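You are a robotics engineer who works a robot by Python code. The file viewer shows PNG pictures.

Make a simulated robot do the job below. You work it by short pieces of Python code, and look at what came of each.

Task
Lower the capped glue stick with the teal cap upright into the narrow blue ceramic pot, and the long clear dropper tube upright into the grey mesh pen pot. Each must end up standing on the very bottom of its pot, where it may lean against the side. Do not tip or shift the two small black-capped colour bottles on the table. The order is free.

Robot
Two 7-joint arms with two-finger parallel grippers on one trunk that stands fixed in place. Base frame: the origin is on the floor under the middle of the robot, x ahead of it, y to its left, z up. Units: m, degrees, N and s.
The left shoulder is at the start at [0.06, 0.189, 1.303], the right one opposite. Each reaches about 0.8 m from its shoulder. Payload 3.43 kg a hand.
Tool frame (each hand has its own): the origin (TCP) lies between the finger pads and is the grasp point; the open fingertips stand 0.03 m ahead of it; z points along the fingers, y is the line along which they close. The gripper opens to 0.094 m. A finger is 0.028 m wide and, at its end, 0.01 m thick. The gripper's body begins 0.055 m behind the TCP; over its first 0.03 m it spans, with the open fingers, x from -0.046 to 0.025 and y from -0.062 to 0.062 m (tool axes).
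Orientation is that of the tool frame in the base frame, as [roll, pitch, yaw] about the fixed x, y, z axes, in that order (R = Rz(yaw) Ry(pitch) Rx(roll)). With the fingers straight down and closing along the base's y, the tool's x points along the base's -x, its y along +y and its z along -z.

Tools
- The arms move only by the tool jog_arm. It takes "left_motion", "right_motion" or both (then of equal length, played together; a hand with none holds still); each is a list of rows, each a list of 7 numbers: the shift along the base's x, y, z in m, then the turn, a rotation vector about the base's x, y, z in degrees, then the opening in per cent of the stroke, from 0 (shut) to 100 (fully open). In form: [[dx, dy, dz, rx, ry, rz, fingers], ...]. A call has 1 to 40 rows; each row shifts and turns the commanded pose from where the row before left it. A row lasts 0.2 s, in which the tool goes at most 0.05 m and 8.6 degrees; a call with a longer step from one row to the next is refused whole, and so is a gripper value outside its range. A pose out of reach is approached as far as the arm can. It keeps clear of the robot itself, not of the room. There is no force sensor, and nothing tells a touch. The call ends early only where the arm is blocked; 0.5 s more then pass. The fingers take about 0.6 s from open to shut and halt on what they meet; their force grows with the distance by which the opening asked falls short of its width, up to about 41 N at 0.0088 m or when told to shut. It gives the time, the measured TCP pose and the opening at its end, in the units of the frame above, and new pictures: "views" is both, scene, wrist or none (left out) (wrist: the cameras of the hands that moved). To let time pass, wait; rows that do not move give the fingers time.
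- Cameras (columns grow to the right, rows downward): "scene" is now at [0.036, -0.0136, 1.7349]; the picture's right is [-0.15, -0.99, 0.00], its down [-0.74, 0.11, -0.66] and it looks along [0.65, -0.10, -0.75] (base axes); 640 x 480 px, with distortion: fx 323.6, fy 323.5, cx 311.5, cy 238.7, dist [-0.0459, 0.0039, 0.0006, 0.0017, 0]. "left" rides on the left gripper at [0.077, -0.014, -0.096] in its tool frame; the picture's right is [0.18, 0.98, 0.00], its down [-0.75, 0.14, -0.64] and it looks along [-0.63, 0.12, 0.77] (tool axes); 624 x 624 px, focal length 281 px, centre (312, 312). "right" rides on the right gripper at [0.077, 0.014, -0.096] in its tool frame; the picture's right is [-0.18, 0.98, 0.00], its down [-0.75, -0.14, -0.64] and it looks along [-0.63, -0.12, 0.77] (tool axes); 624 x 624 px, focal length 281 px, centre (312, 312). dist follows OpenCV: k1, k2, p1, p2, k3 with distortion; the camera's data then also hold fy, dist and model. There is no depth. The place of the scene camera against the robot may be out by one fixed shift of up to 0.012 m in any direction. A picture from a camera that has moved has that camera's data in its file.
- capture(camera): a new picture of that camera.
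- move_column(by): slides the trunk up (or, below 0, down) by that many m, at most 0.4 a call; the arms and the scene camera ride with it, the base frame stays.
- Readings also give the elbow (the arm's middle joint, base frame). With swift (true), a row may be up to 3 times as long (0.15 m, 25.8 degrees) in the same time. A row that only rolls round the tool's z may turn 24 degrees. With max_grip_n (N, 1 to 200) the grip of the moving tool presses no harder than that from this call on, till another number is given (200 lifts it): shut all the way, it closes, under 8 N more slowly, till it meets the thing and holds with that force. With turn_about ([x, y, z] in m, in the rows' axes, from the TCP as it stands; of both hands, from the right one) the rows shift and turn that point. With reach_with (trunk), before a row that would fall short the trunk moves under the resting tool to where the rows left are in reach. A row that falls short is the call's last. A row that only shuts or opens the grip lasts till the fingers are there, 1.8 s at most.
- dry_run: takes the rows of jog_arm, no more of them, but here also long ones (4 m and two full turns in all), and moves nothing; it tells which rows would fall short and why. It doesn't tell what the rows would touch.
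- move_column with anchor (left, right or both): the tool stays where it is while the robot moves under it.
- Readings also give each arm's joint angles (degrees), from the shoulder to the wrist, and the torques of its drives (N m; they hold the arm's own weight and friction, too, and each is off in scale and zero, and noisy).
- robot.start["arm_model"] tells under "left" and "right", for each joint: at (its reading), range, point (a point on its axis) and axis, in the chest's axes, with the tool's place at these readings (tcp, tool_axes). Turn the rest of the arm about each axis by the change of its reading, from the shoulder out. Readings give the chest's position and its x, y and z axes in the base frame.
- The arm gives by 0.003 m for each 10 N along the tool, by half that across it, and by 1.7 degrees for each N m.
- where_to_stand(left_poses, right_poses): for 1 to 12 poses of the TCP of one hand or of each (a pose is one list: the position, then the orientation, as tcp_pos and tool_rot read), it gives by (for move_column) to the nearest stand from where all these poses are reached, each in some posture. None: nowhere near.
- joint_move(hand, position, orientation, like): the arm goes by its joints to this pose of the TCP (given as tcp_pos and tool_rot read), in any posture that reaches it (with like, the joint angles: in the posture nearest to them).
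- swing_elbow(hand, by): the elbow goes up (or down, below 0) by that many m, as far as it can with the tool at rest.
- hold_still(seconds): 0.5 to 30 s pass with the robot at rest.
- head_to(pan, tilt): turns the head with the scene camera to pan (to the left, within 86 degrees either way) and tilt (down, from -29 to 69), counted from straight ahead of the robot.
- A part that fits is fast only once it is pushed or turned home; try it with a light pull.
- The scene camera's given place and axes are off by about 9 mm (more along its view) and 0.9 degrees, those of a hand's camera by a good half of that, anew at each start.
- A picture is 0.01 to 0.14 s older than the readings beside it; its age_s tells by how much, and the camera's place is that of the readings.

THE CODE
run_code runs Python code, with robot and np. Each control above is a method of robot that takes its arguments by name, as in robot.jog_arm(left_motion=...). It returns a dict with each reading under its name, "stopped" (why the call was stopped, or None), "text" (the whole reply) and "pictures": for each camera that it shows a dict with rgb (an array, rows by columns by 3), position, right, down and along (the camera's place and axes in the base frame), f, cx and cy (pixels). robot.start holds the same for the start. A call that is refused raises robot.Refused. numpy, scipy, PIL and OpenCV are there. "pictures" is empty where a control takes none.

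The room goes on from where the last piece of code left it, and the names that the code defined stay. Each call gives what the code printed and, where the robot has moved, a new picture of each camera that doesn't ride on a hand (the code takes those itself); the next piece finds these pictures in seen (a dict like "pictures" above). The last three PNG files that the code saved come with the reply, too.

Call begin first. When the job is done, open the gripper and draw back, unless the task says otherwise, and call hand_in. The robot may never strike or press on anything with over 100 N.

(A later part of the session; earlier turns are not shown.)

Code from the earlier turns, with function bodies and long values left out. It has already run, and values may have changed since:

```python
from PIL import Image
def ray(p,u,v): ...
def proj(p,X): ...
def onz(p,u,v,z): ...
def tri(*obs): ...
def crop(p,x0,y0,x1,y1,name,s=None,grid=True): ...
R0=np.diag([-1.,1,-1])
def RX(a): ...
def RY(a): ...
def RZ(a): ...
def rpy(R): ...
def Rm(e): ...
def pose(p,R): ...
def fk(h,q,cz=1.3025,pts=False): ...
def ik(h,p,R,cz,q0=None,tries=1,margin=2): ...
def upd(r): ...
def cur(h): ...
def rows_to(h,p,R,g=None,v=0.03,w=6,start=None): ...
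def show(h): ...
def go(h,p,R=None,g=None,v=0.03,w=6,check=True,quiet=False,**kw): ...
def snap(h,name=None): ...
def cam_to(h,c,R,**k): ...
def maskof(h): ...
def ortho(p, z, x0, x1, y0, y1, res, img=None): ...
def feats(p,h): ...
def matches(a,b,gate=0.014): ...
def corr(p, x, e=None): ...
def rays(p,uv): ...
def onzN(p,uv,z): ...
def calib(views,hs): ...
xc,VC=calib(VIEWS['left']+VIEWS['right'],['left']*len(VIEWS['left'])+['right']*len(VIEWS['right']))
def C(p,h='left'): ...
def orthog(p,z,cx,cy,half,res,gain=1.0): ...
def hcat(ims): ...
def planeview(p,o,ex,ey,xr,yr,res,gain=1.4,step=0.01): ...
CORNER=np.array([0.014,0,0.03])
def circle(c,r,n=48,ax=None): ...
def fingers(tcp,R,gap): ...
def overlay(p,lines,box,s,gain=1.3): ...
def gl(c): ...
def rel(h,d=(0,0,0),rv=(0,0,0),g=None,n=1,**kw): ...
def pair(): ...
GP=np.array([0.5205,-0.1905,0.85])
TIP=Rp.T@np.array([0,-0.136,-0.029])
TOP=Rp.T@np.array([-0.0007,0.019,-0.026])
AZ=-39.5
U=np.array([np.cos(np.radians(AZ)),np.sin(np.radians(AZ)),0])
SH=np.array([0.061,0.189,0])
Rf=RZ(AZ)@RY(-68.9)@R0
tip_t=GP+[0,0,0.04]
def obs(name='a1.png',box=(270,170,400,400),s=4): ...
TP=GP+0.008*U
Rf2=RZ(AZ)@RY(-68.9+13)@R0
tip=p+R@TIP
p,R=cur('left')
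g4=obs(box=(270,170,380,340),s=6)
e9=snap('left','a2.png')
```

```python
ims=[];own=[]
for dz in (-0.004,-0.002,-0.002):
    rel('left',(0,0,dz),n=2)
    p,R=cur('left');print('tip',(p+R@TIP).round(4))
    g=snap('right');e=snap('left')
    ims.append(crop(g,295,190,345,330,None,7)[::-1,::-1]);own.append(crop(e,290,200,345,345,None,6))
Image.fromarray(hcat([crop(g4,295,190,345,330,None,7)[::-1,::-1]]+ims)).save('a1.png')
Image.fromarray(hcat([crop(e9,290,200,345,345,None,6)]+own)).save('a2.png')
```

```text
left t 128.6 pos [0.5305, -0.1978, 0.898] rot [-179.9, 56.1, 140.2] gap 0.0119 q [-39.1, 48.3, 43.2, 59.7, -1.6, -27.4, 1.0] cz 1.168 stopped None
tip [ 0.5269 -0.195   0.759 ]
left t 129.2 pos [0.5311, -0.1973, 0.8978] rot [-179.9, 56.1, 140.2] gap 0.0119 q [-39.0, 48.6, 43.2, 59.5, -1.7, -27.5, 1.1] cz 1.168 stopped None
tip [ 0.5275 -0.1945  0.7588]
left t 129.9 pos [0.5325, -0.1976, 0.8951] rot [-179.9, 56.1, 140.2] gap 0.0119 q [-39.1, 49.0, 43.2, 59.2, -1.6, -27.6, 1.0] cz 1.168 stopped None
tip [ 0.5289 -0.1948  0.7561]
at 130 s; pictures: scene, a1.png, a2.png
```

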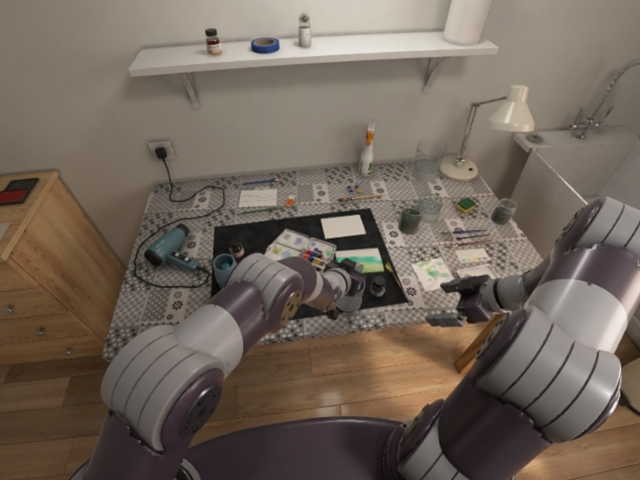

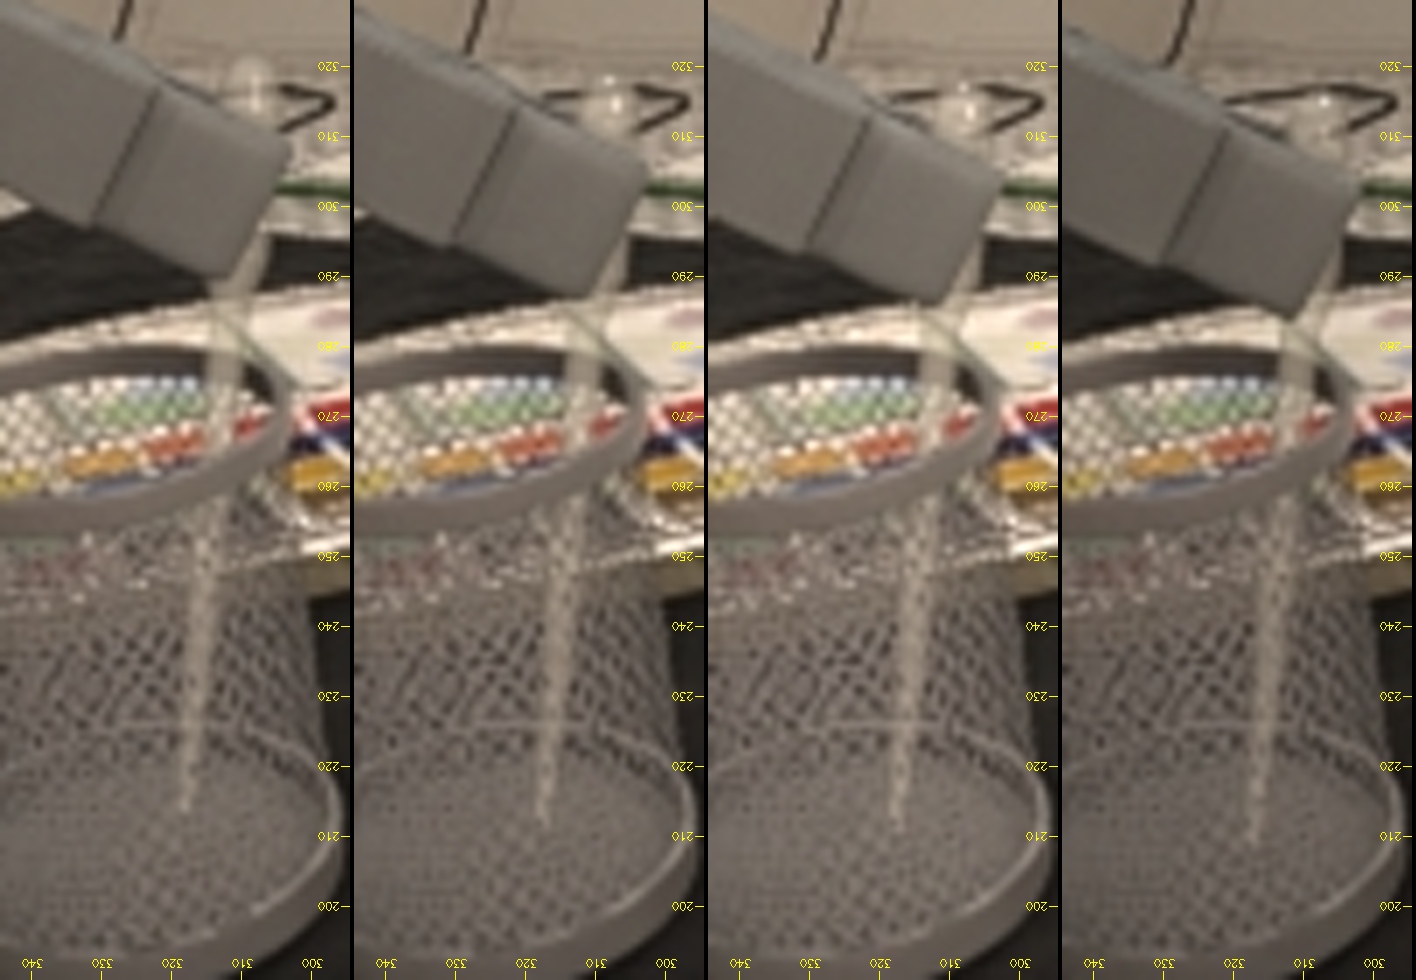

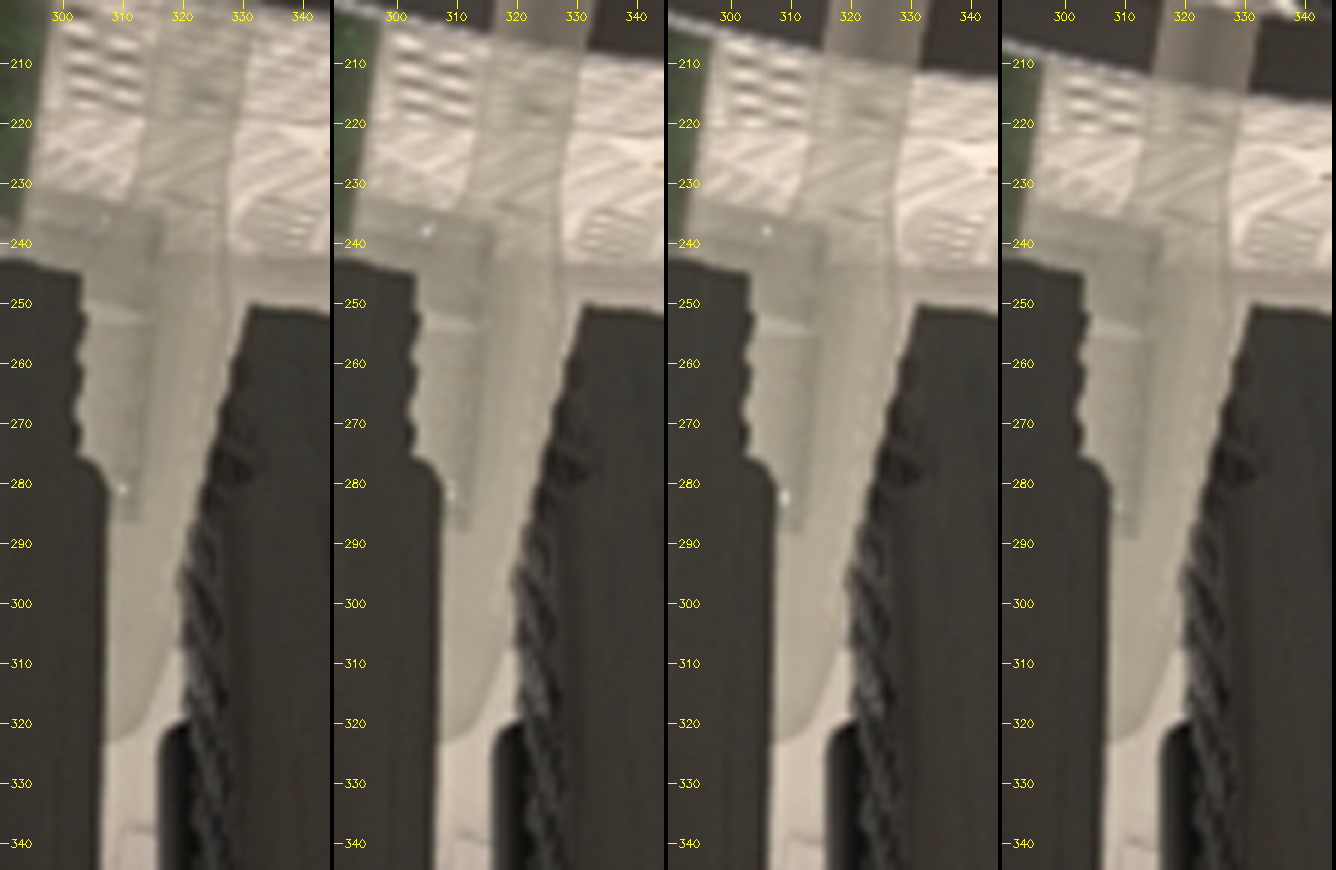

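```python
rel('left',(0,0,-0.0015),n=2)
g5=snap('right');e10=snap('left')
rel('left',g=18,n=2)
upd(robot.hold_still(seconds=1.5));show('left')
g6=snap('right');e11=snap('left')
Image.fromarray(hcat([crop(g,285,185,370,330,None,6)[::-1,::-1] for g in (g5,g6)])).save('a1.png')
Image.fromarray(hcat([crop(e,220,0,470,345,None,3) for e in (e10,e11)])).save('a2.png')
```

```text
left t 130.4 pos [0.5326, -0.1974, 0.8949] rot [-179.9, 56.1, 140.2] gap 0.0119 q [-39.1, 49.1, 43.2, 59.2, -1.6, -27.7, 1.0] cz 1.1681 stopped None
left t 131.2 pos [0.5306, -0.1975, 0.8927] rot [-179.9, 56.0, 140.2] gap 0.0168 q [-39.0, 49.2, 43.2, 59.1, -1.6, -27.7, 1.0] cz 1.168 stopped None
left t 132.7 pos [0.5307, -0.1975, 0.8927] rot [-179.9, 56.1, 140.2] gap 0.0168 q [-39.0, 49.2, 43.1, 59.1, -1.6, -27.7, 1.0] cz 1.168 stopped None
at 133 s; pictures: scene, a1.png, a2.png
```

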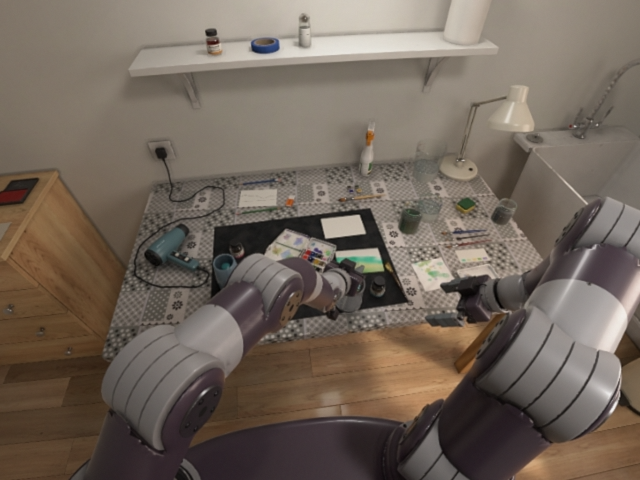

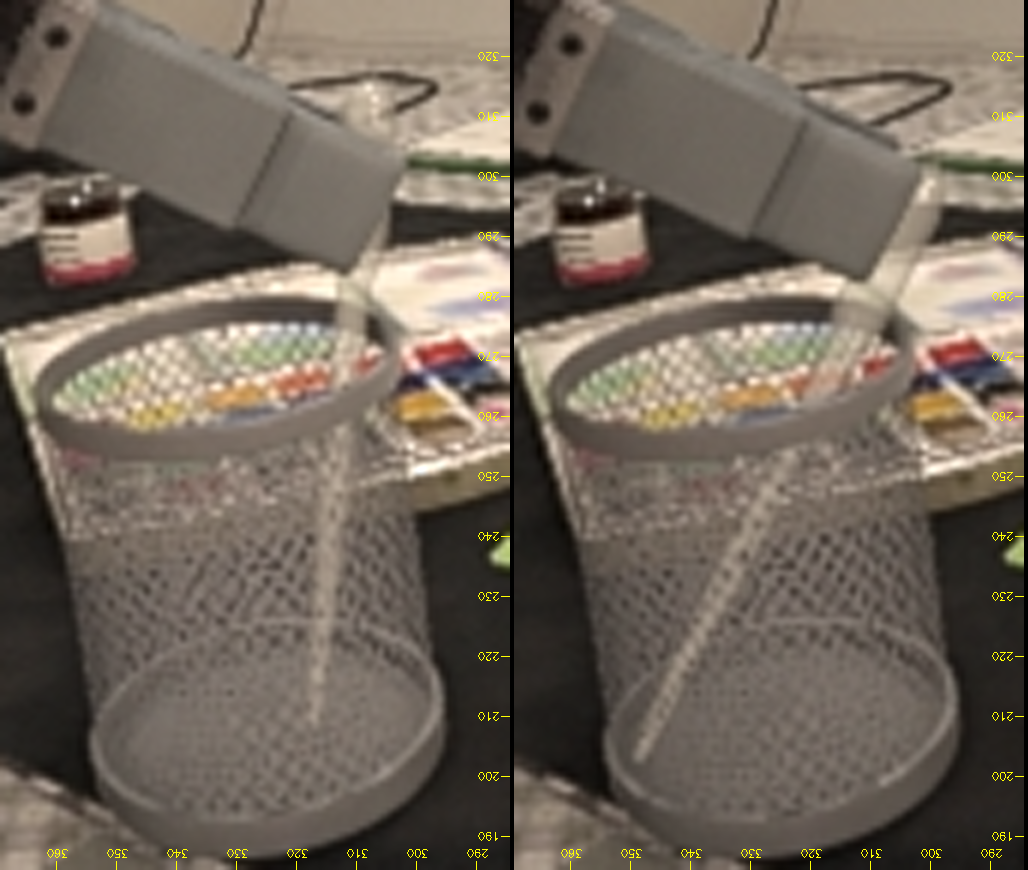

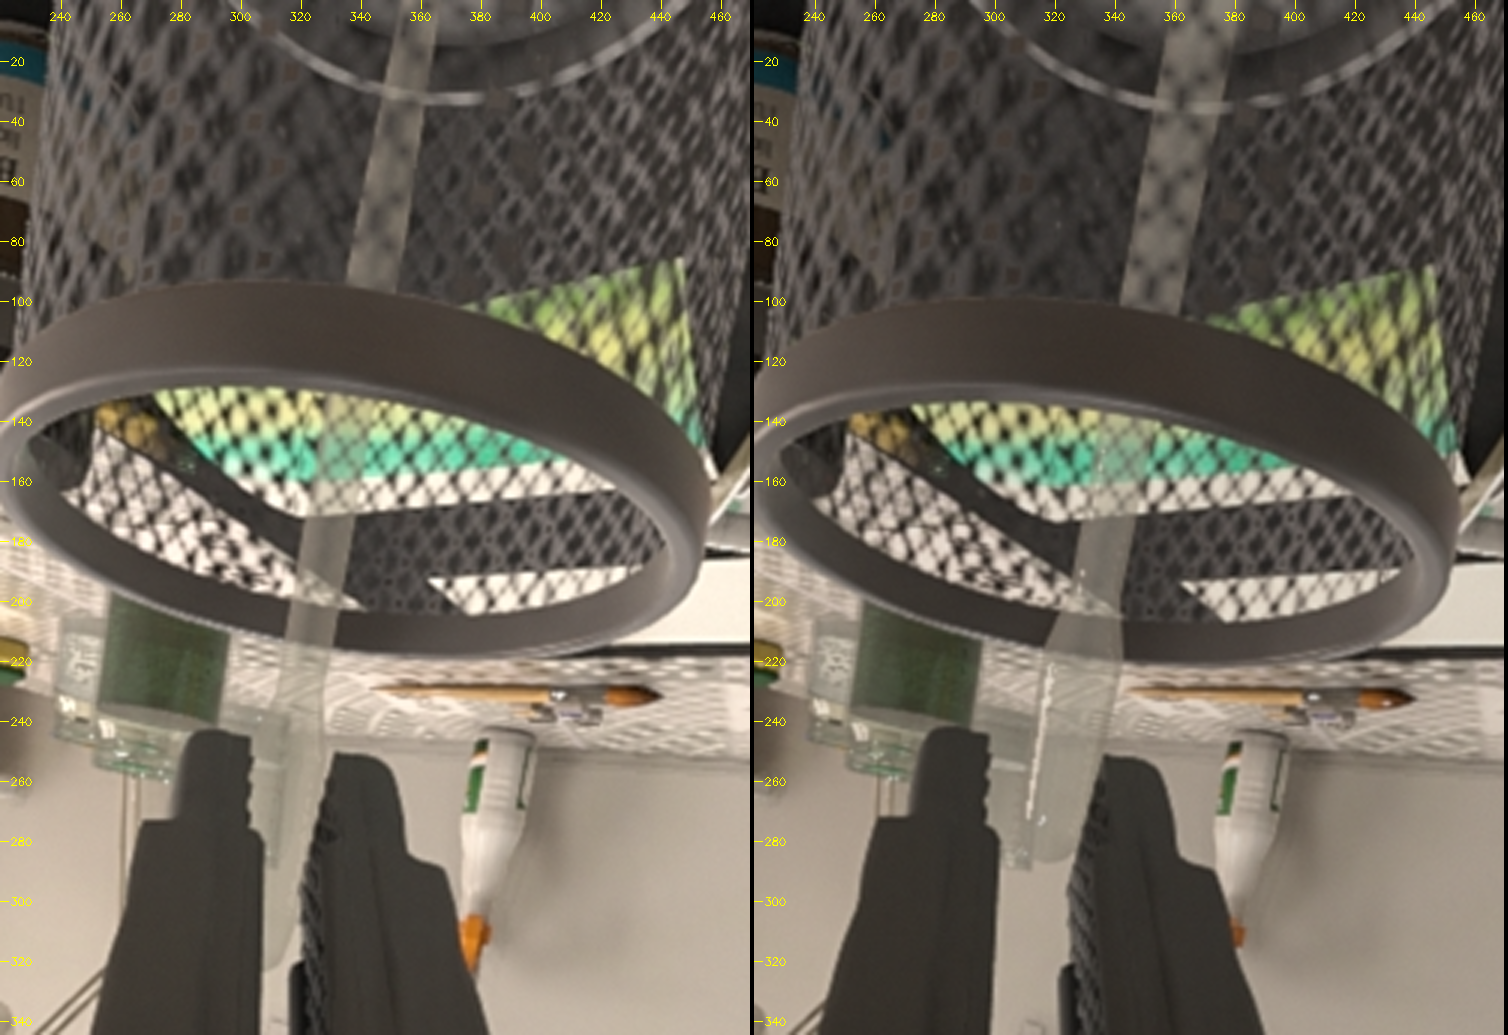

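```python
rel('left',g=32,n=2)
g7=snap('right');e12=snap('left')
V=np.cross([0,0,1.],U)
def sideview(g,name=None,res=0.0002):
    return planeview(C(g,'right'),np.array([GP[0],GP[1],0.752]),U,np.array([0,0,-1.]),(-0.07,0.08),(-0.18,0.02),res,1.2)
Image.fromarray(hcat([sideview(g5),sideview(g7)])).save('a1.png')
p,R=cur('left')
for nm,t in (('tcp',[0,0,0]),('lower corner',[.014,0,.03]),('upper corner',[-.014,0,.03])):
    X=p+R@np.array(t)-GP;print(nm,round(X@U,4),round(X@V,4),round(X[2]+0.85-0.752,4))
crop(e12,220,0,470,345,'a2.png',3)
```

```text
left t 133.5 pos [0.5308, -0.1974, 0.8925] rot [-179.9, 56.0, 140.2] gap 0.0299 q [-39.0, 49.2, 43.1, 59.1, -1.7, -27.6, 1.1] cz 1.168 stopped None
tcp 0.0123 0.0012 0.1405
lower corner 0.0294 0.0011 0.1121
upper corner 0.045 0.001 0.1353
at 134 s; pictures: scene, a1.png, a2.png
```

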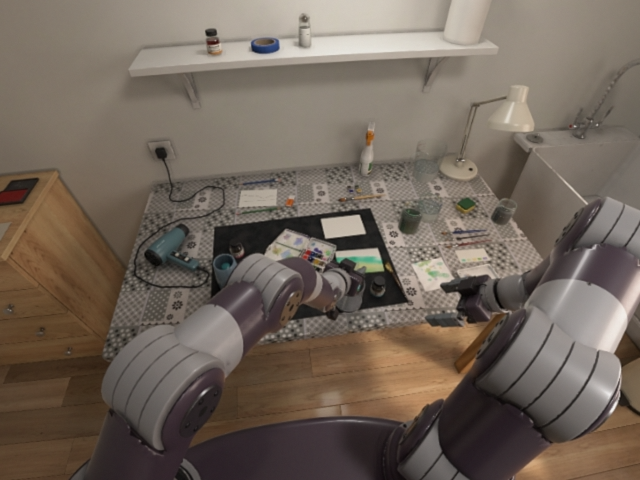

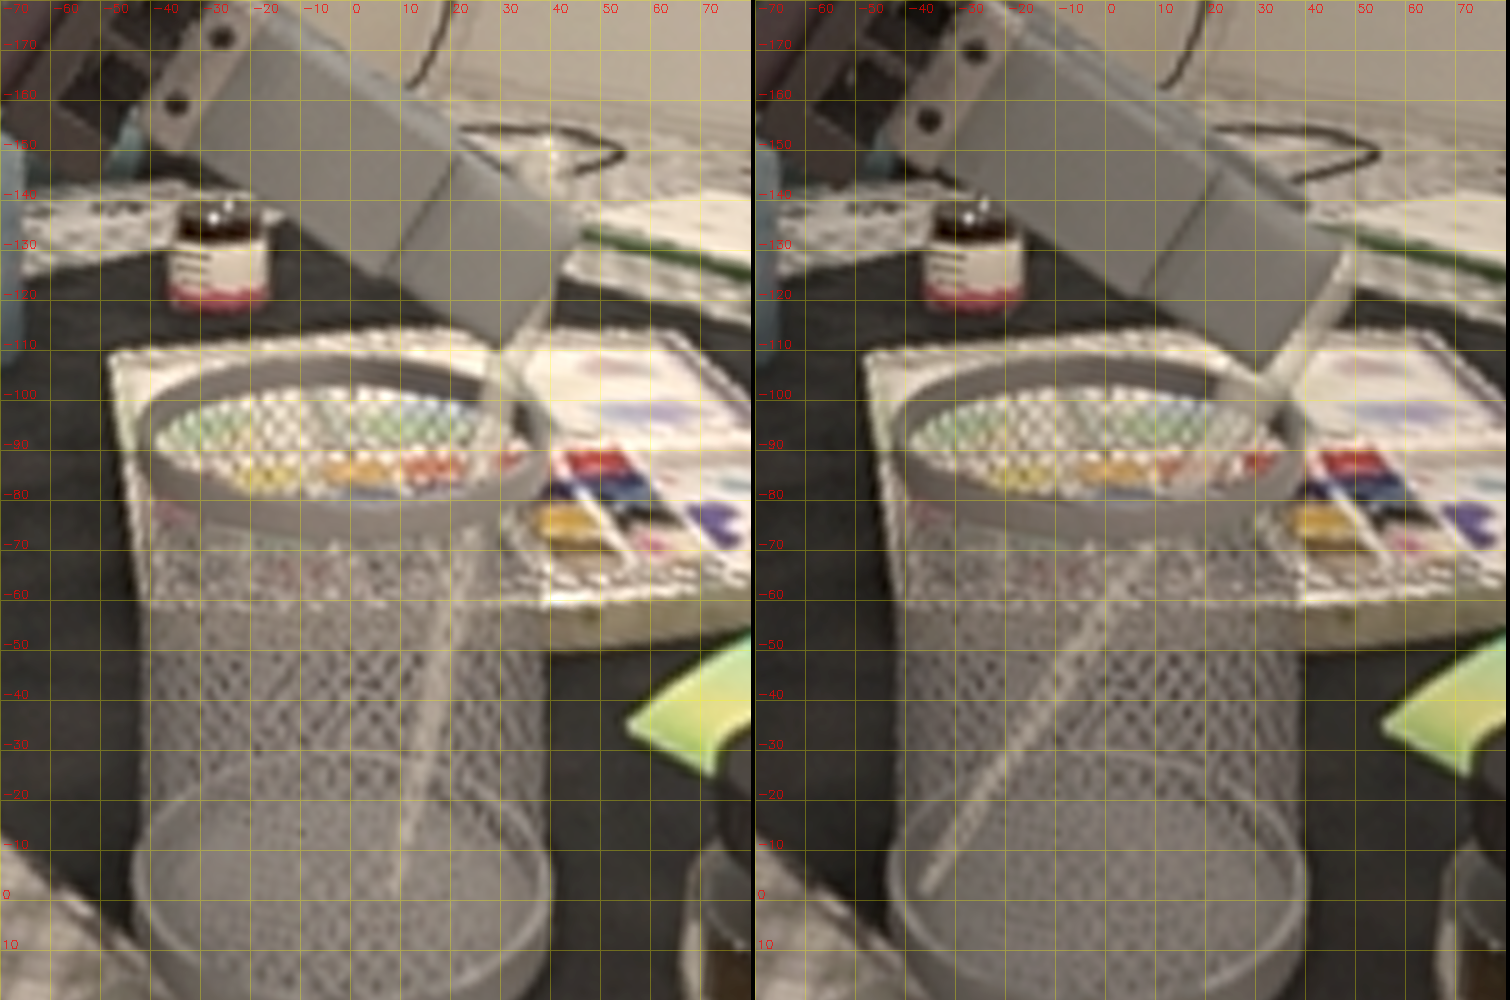

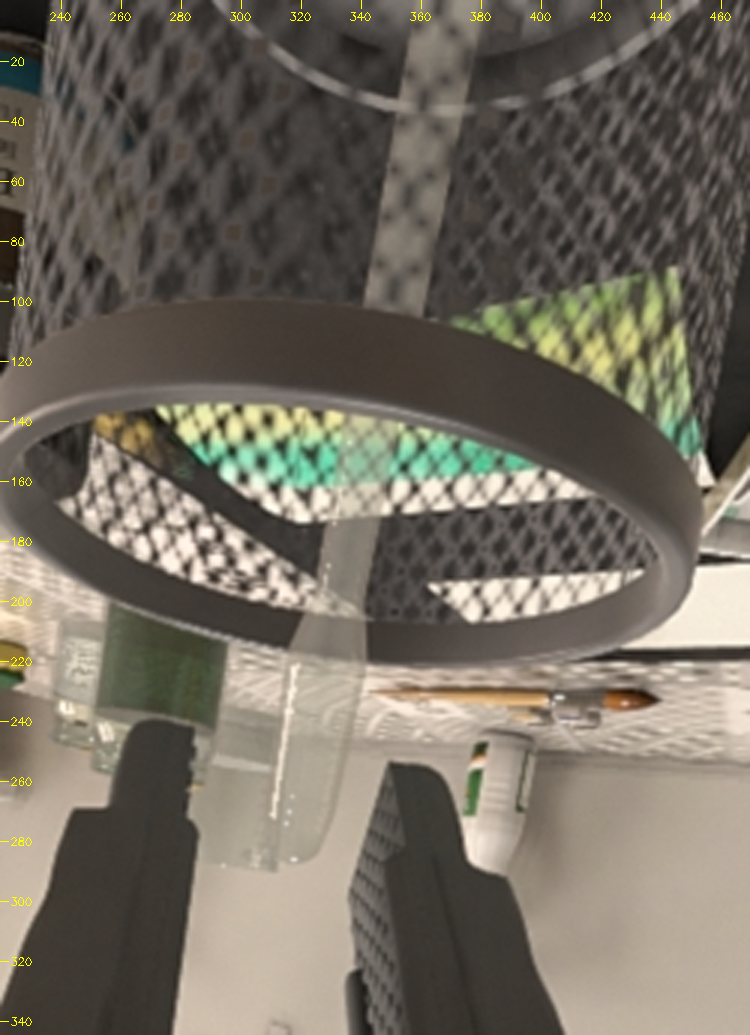

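```python
B0=np.array([GP[0],GP[1],0.752]);Z=np.array([0,0,1.])
Rq=RZ(AZ)@RY(-48)@R0
p,R=cur('left');c=p+R@CORNER
c_t=c+0.0125*U-0.003*Z+0.0012*V
go('left',c_t-Rq@CORNER,Rq,v=0.003,w=1.5)
p,R=cur('left');X=p+R@CORNER-B0;print(X@U,X@V,X[2])
g8=snap('right');e13=snap('left')
Image.fromarray(sideview(g8)).save('a1.png')
crop(e13,220,0,470,345,'a2.png',3)
```

```text
left t 135.0 pos [0.5438, -0.207, 0.8918] rot [-179.8, 48.3, 140.6] gap 0.0299 q [-39.1, 52.8, 36.7, 55.2, -2.1, -13.0, 1.8] cz 1.1681 stopped None
0.04156009030686238 0.002006936513690029 0.10939027639270282
at 135 s; pictures: scene, a1.png, a2.png
```

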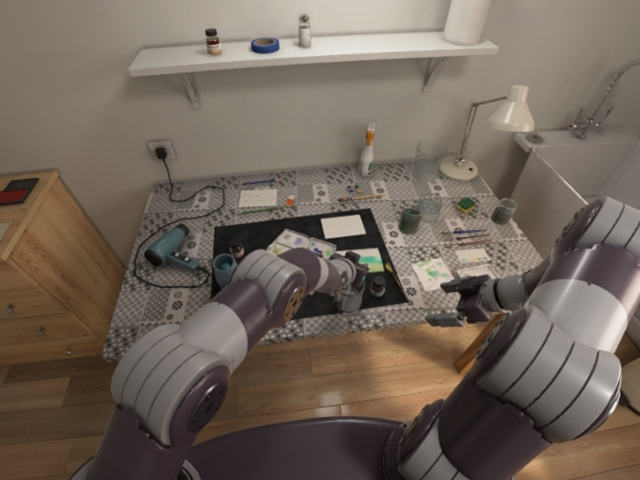

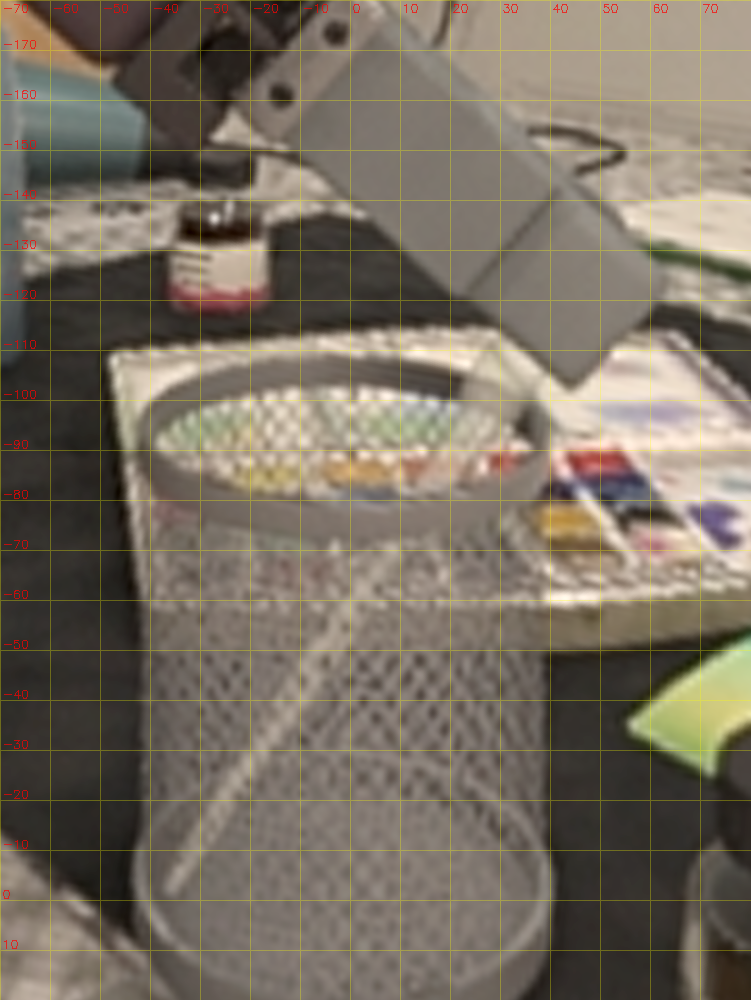

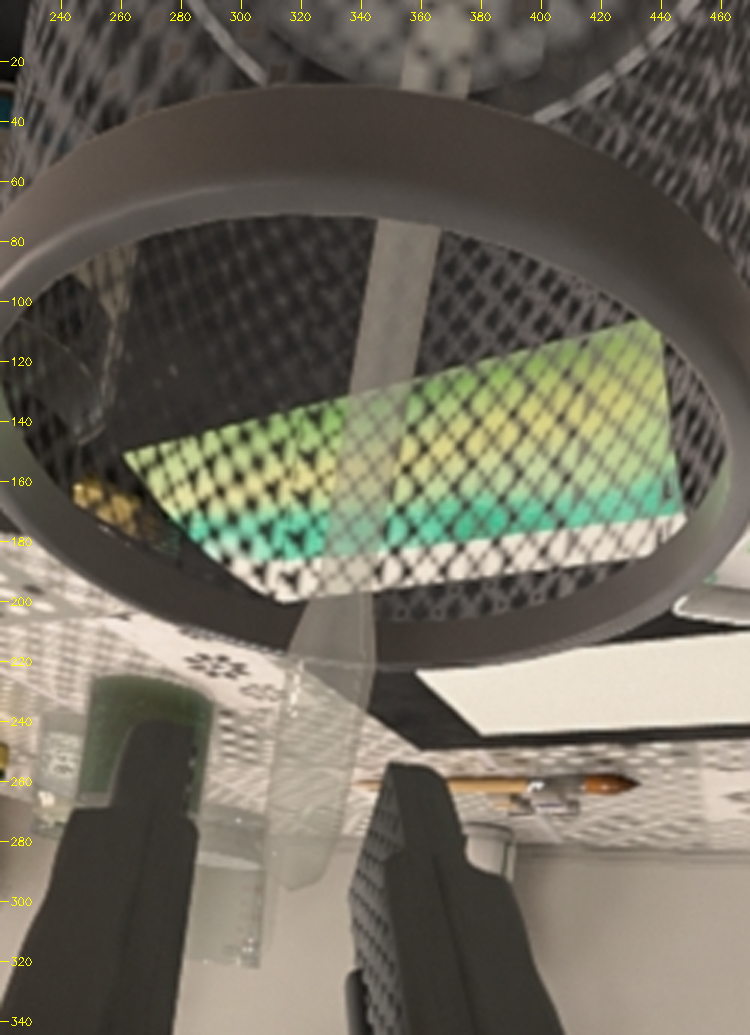

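```python
rel('left',0.0037*V,n=2)
e14=snap('left')
rel('left',g=0,n=2,max_grip_n=8)
upd(robot.hold_still(seconds=1.0));show('left')
g9=snap('right');e15=snap('left')
Image.fromarray(sideview(g9)).save('a1.png')
Image.fromarray(hcat([crop(e,220,0,470,345,None,3) for e in (e14,e15)])).save('a2.png')
```

```text
left t 135.9 pos [0.5467, -0.2039, 0.8925] rot [-179.8, 48.3, 140.6] gap 0.0299 q [-38.6, 52.9, 36.6, 55.2, -3.7, -13.0, 3.1] cz 1.168 stopped None
left t 137.6 pos [0.547, -0.2041, 0.8928] rot [-179.8, 47.8, 140.5] gap 0.0123 q [-38.6, 53.0, 36.3, 55.1, -3.8, -12.4, 3.2] cz 1.1681 stopped None
left t 138.6 pos [0.547, -0.204, 0.8928] rot [-179.7, 47.8, 140.6] gap 0.0123 q [-38.6, 53.0, 36.3, 55.1, -3.8, -12.4, 3.2] cz 1.168 stopped None
at 139 s; pictures: scene, a1.png, a2.png
```

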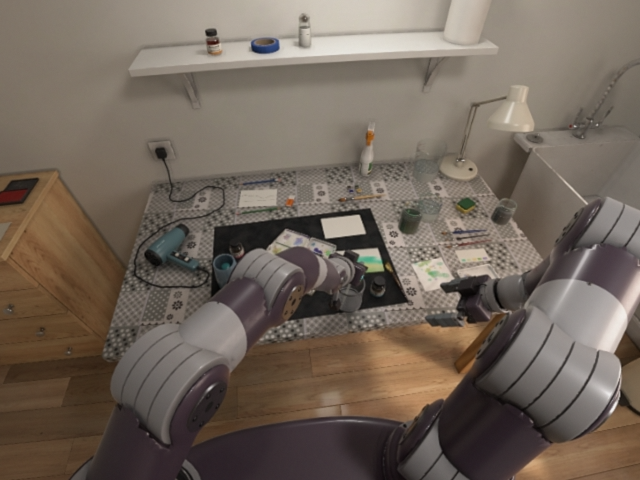

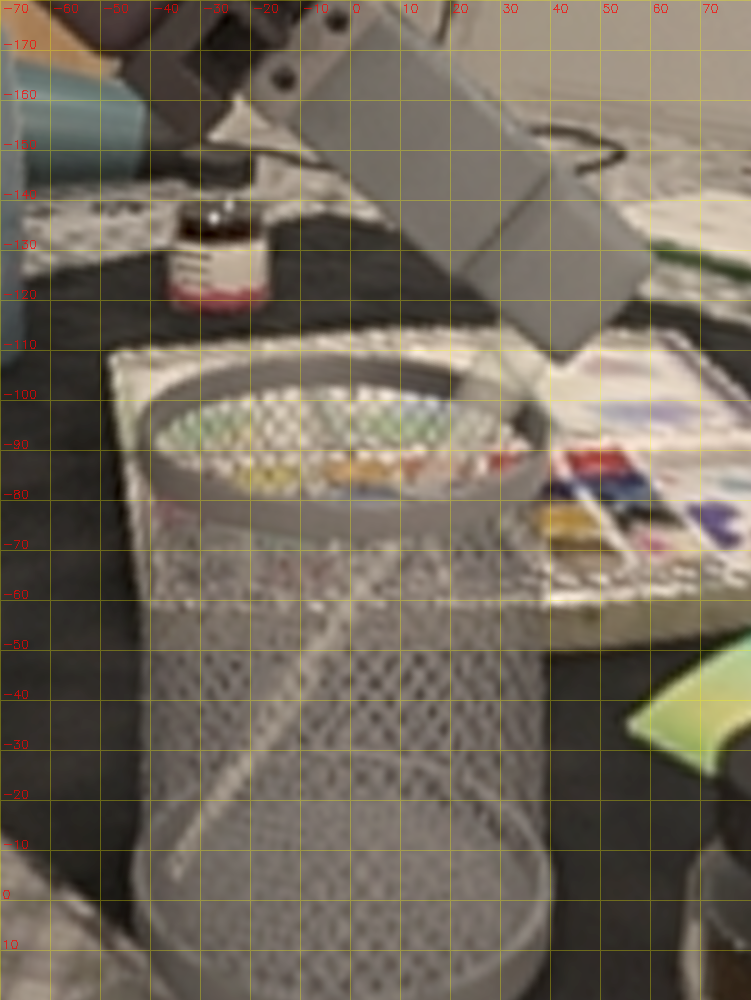

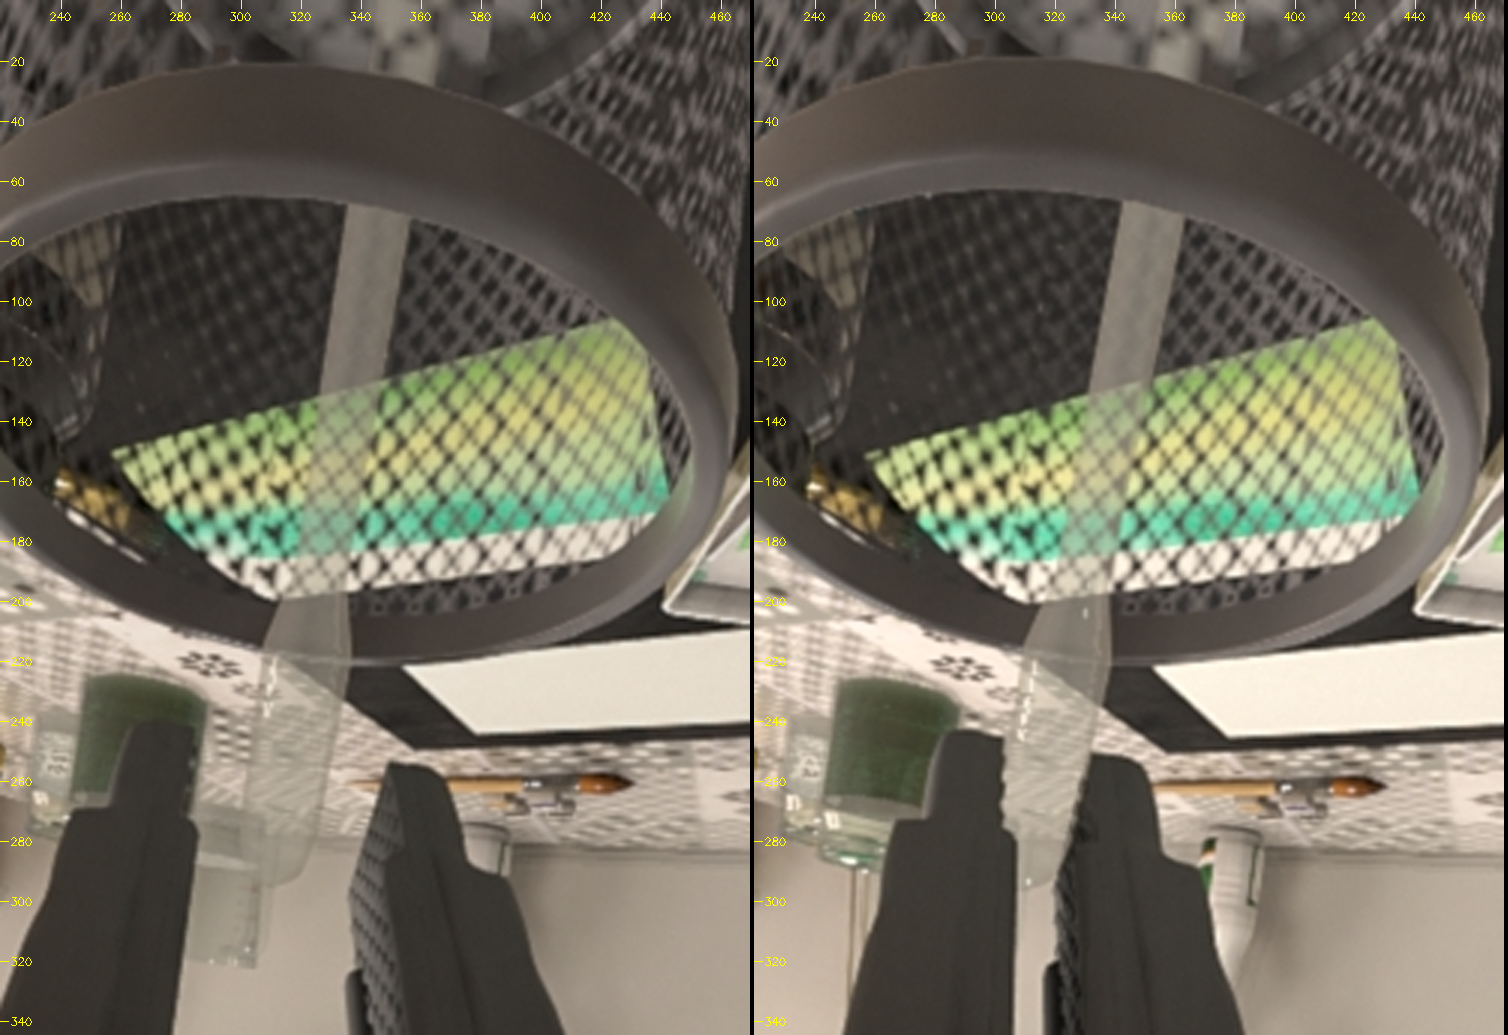

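```python
def on_toolplane(g,X):
    gc=C(g,'right');p,R=cur('left');o=gc['position'];d=X-o;n=R[:,1]
    return o+d*((p-o)@n)/(d@n)
p,R=cur('left')
t1=on_toolplane(g9,B0-0.0353*U+0.004*Z);t2=on_toolplane(g9,B0+0.028*U+0.102*Z)
print([(round((t-B0)@U,4),round((t-B0)@V,4),round(t[2]-0.752,4)) for t in (t1,t2)])
t1[2]=0.754
dd=(t2-t1)/np.linalg.norm(t2-t1);lean0=np.degrees(np.arctan2(dd@U,dd[2]));print('lean',lean0)
TIP2=R.T@(t1-p);AX2=R.T@dd;print(TIP2,AX2)
def path(h,poses,**kw):
    rows=[];s=cur(h)
    for P_,R_ in poses:
        rows+=rows_to(h,P_,R_,start=s,v=0.04,w=8);s=(P_,R_)
    t=robot.dry_run(**{h+'_motion':rows})['text']
    if 'every row is in reach' not in t: print(t);return
    r=upd(robot.jog_arm(**{h+'_motion':rows},**kw));show(h)
pit0=47.8
poses=[]
ta=t1+0.006*Z+0.002*U;tb=B0+0.015*U+0.010*Z
poses.append((ta-R@TIP2,R))
for f in np.linspace(0,1,15)[1:]:
    Rk=RZ(AZ)@RY(-(pit0+f*(lean0-7)))@R0;tk=ta+(tb-ta)*f
    a=Rk@AX2;X=tk+a*(0.847-tk[2])/a[2]
    poses.append((tk-Rk@TIP2,Rk));print(round((X-B0)@U*1000,1),end=' ')
path('left',poses)
p,R=cur('left');X=p+R@TIP2-B0;print('tip',X@U,X@V,X[2])
g10=snap('right');e16=snap('left')
Image.fromarray(sideview(g10)).save('a1.png')
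crop(e16,200,0,470,345,'a2.png',3)
```

```text
[(np.float64(-0.0356), np.float64(0.0061), np.float64(0.0002)), (np.float64(0.0288), np.float64(0.0063), np.float64(0.0998))]
lean 33.368784694744484
[ 1.46261070e-01 -6.34544165e-06  4.53307031e-02] [-9.88144822e-01  5.41946558e-05 -1.53524615e-01]
23.0 22.6 22.3 22.1 22.1 22.1 22.3 22.6 22.9 23.3 23.8 24.3 24.8 25.4 left t 142.0 pos [0.5285, -0.197, 0.9148] rot [180.0, 74.2, 140.6] gap 0.0123 q [-39.5, 50.1, 49.7, 57.6, 0.0, -51.8, 0.1] cz 1.168 stopped None
tip 0.01410152827973338 7.33423452561029e-05 0.009722311420668484
at 142 s; pictures: scene, a1.png, a2.png
```

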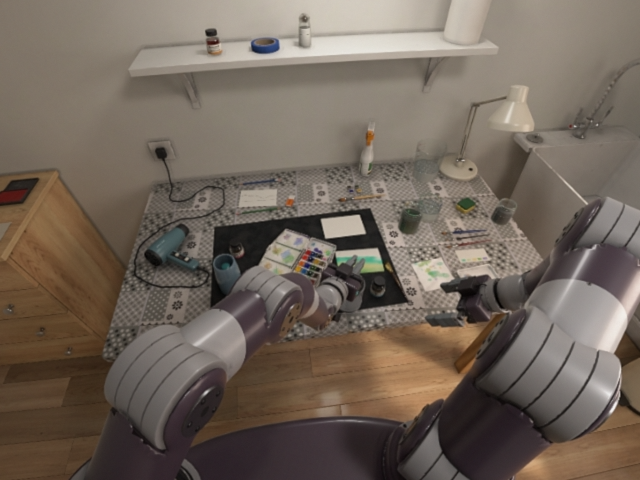

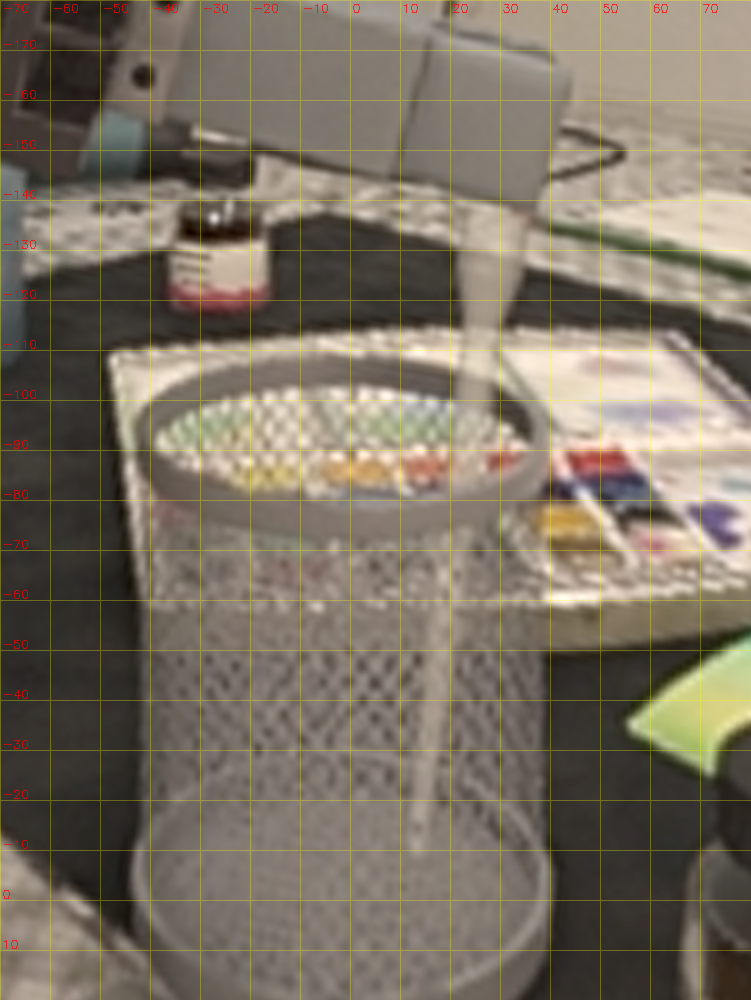

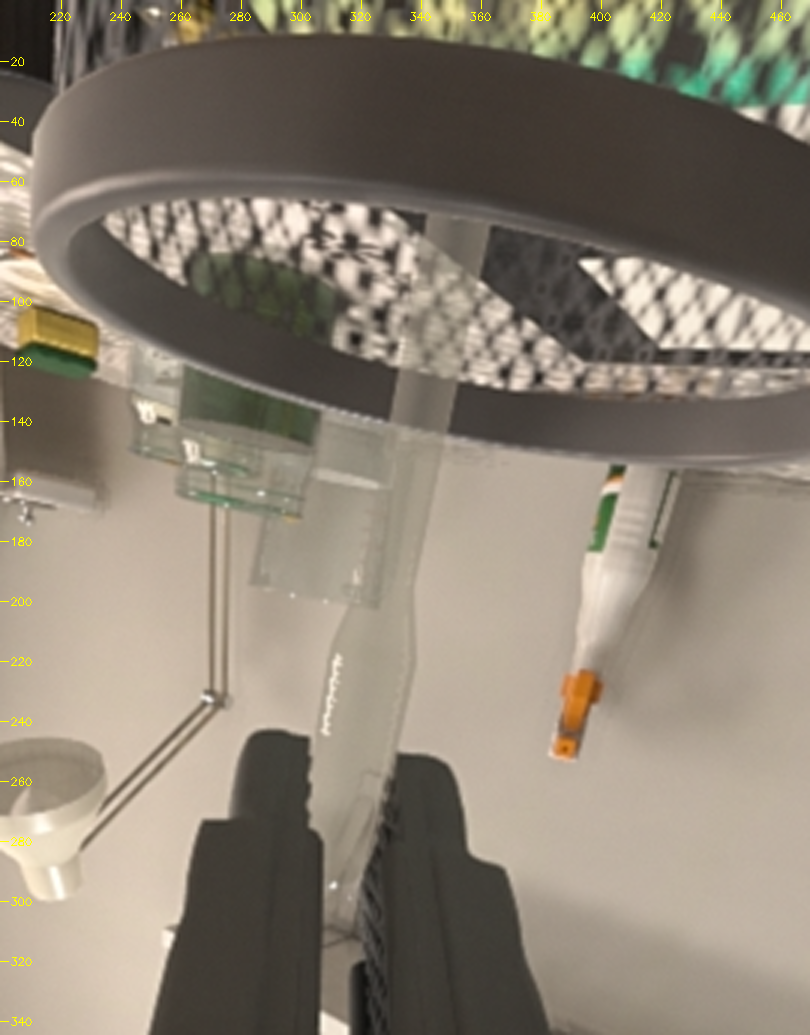

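```python
def CT(p):
    q=dict(p);R=p['R']
    q['position']=p['tcp']+R@np.array([0.0762,-0.0138,-0.0964])
    al=np.array([-0.631,0.1187,0.7667]);al/=np.linalg.norm(al);ri=np.array([0.1848,0.9828,0.0]);ri-=al*(al@ri);ri/=np.linalg.norm(ri)
    q['along']=R@al;q['right']=R@ri;q['down']=R@np.cross(al,ri);return corr(q,xc[:6])
GPc=GP-0.0015*U;GPc[2]=0.8475
ims=[overlay(CT(e),[circle(GPc,0.0382),circle(GPc-[0,0,0.003],0.041)]+fingers(e['tcp'],e['R'],e['gap']),(190,0,520,300),3) for e in (e15,e16)]
Image.fromarray(hcat(ims)).save('a1.png')
```

```text
at 142 s; pictures: a1.png
```

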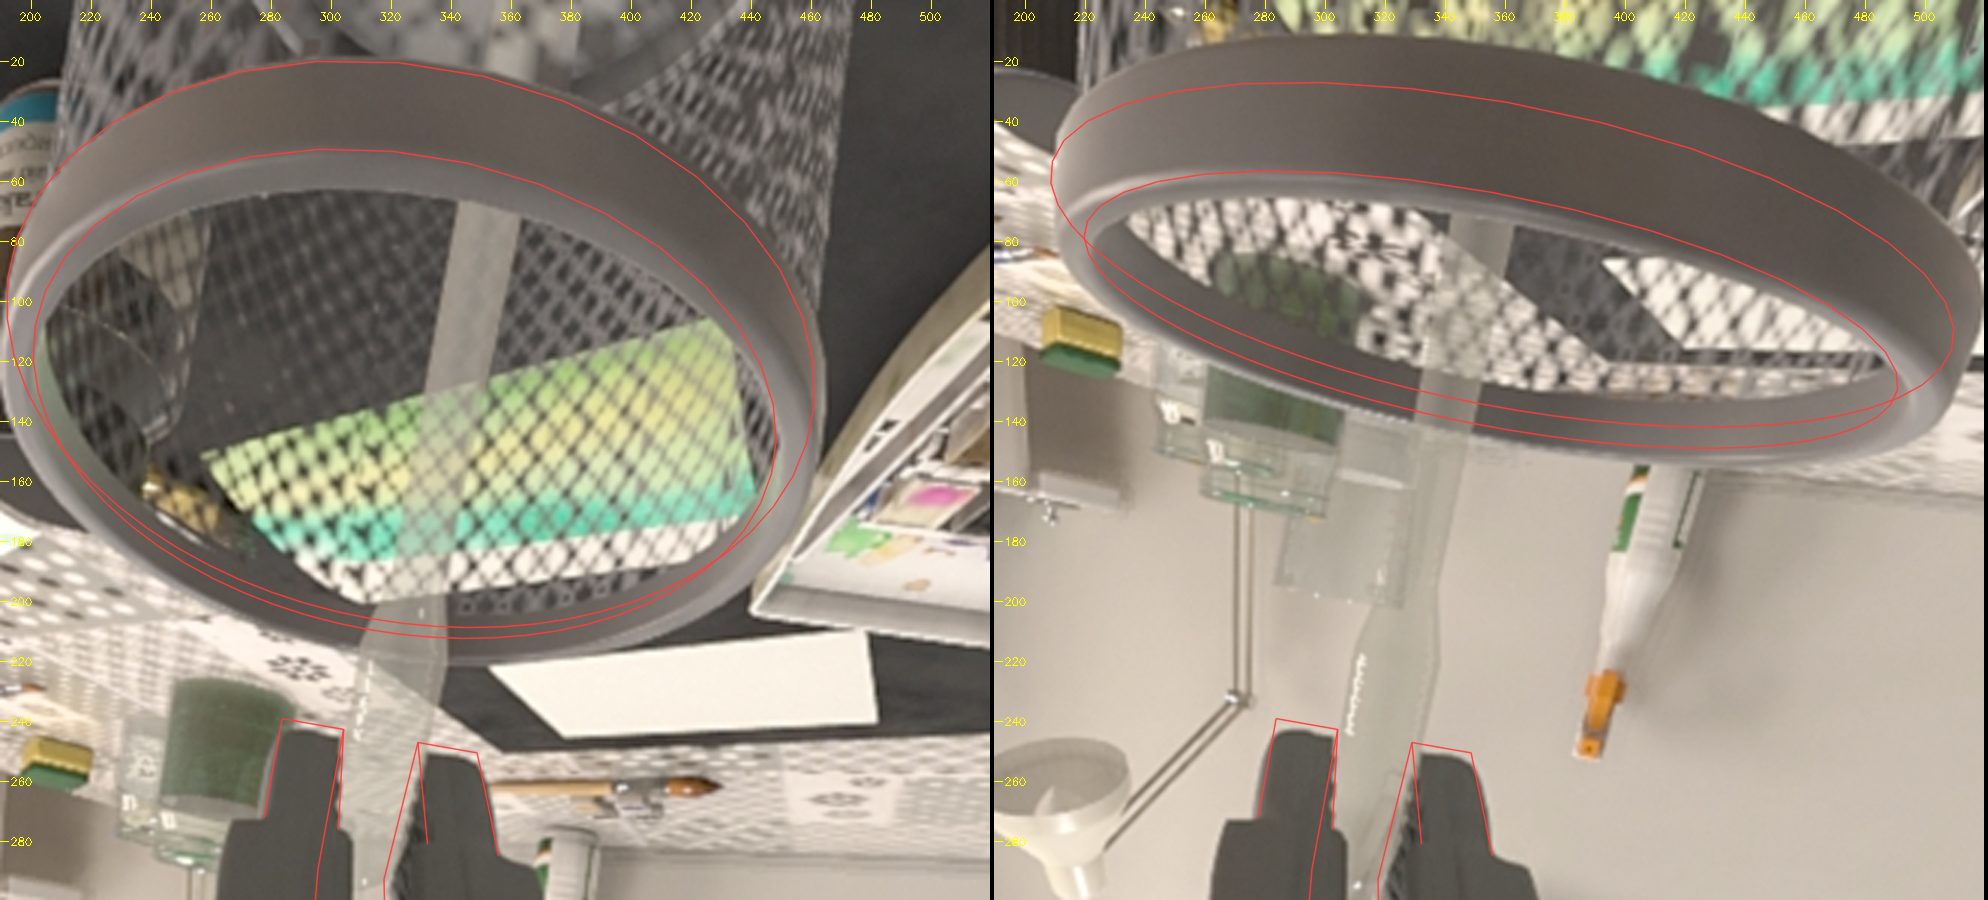

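```python
rel('left',0.0045*U+0.0015*V-0.004*Z,n=4)
g11=snap('right')
rel('left',-0.0022*Z,n=2)
upd(robot.hold_still(seconds=0.5))
p,R=cur('left');X=p+R@TIP2-B0;print('tip',X@U,X@V,X[2])
g12=snap('right');e17=snap('left')
Image.fromarray(hcat([sideview(g11),sideview(g12)])).save('a1.png')
```

```text
left t 143.0 pos [0.5339, -0.1993, 0.9105] rot [-179.9, 74.2, 140.6] gap 0.0123 q [-39.3, 52.0, 48.8, 56.1, -0.2, -51.2, 0.1] cz 1.168 stopped None
left t 143.9 pos [0.5337, -0.1984, 0.9075] rot [-179.9, 74.2, 140.6] gap 0.0123 q [-39.2, 52.3, 48.8, 55.9, -0.3, -51.3, 0.2] cz 1.168 stopped None
tip 0.019004546616444875 0.0022215577075413735 0.0024223332350732374
at 144 s; pictures: scene, a1.png
```

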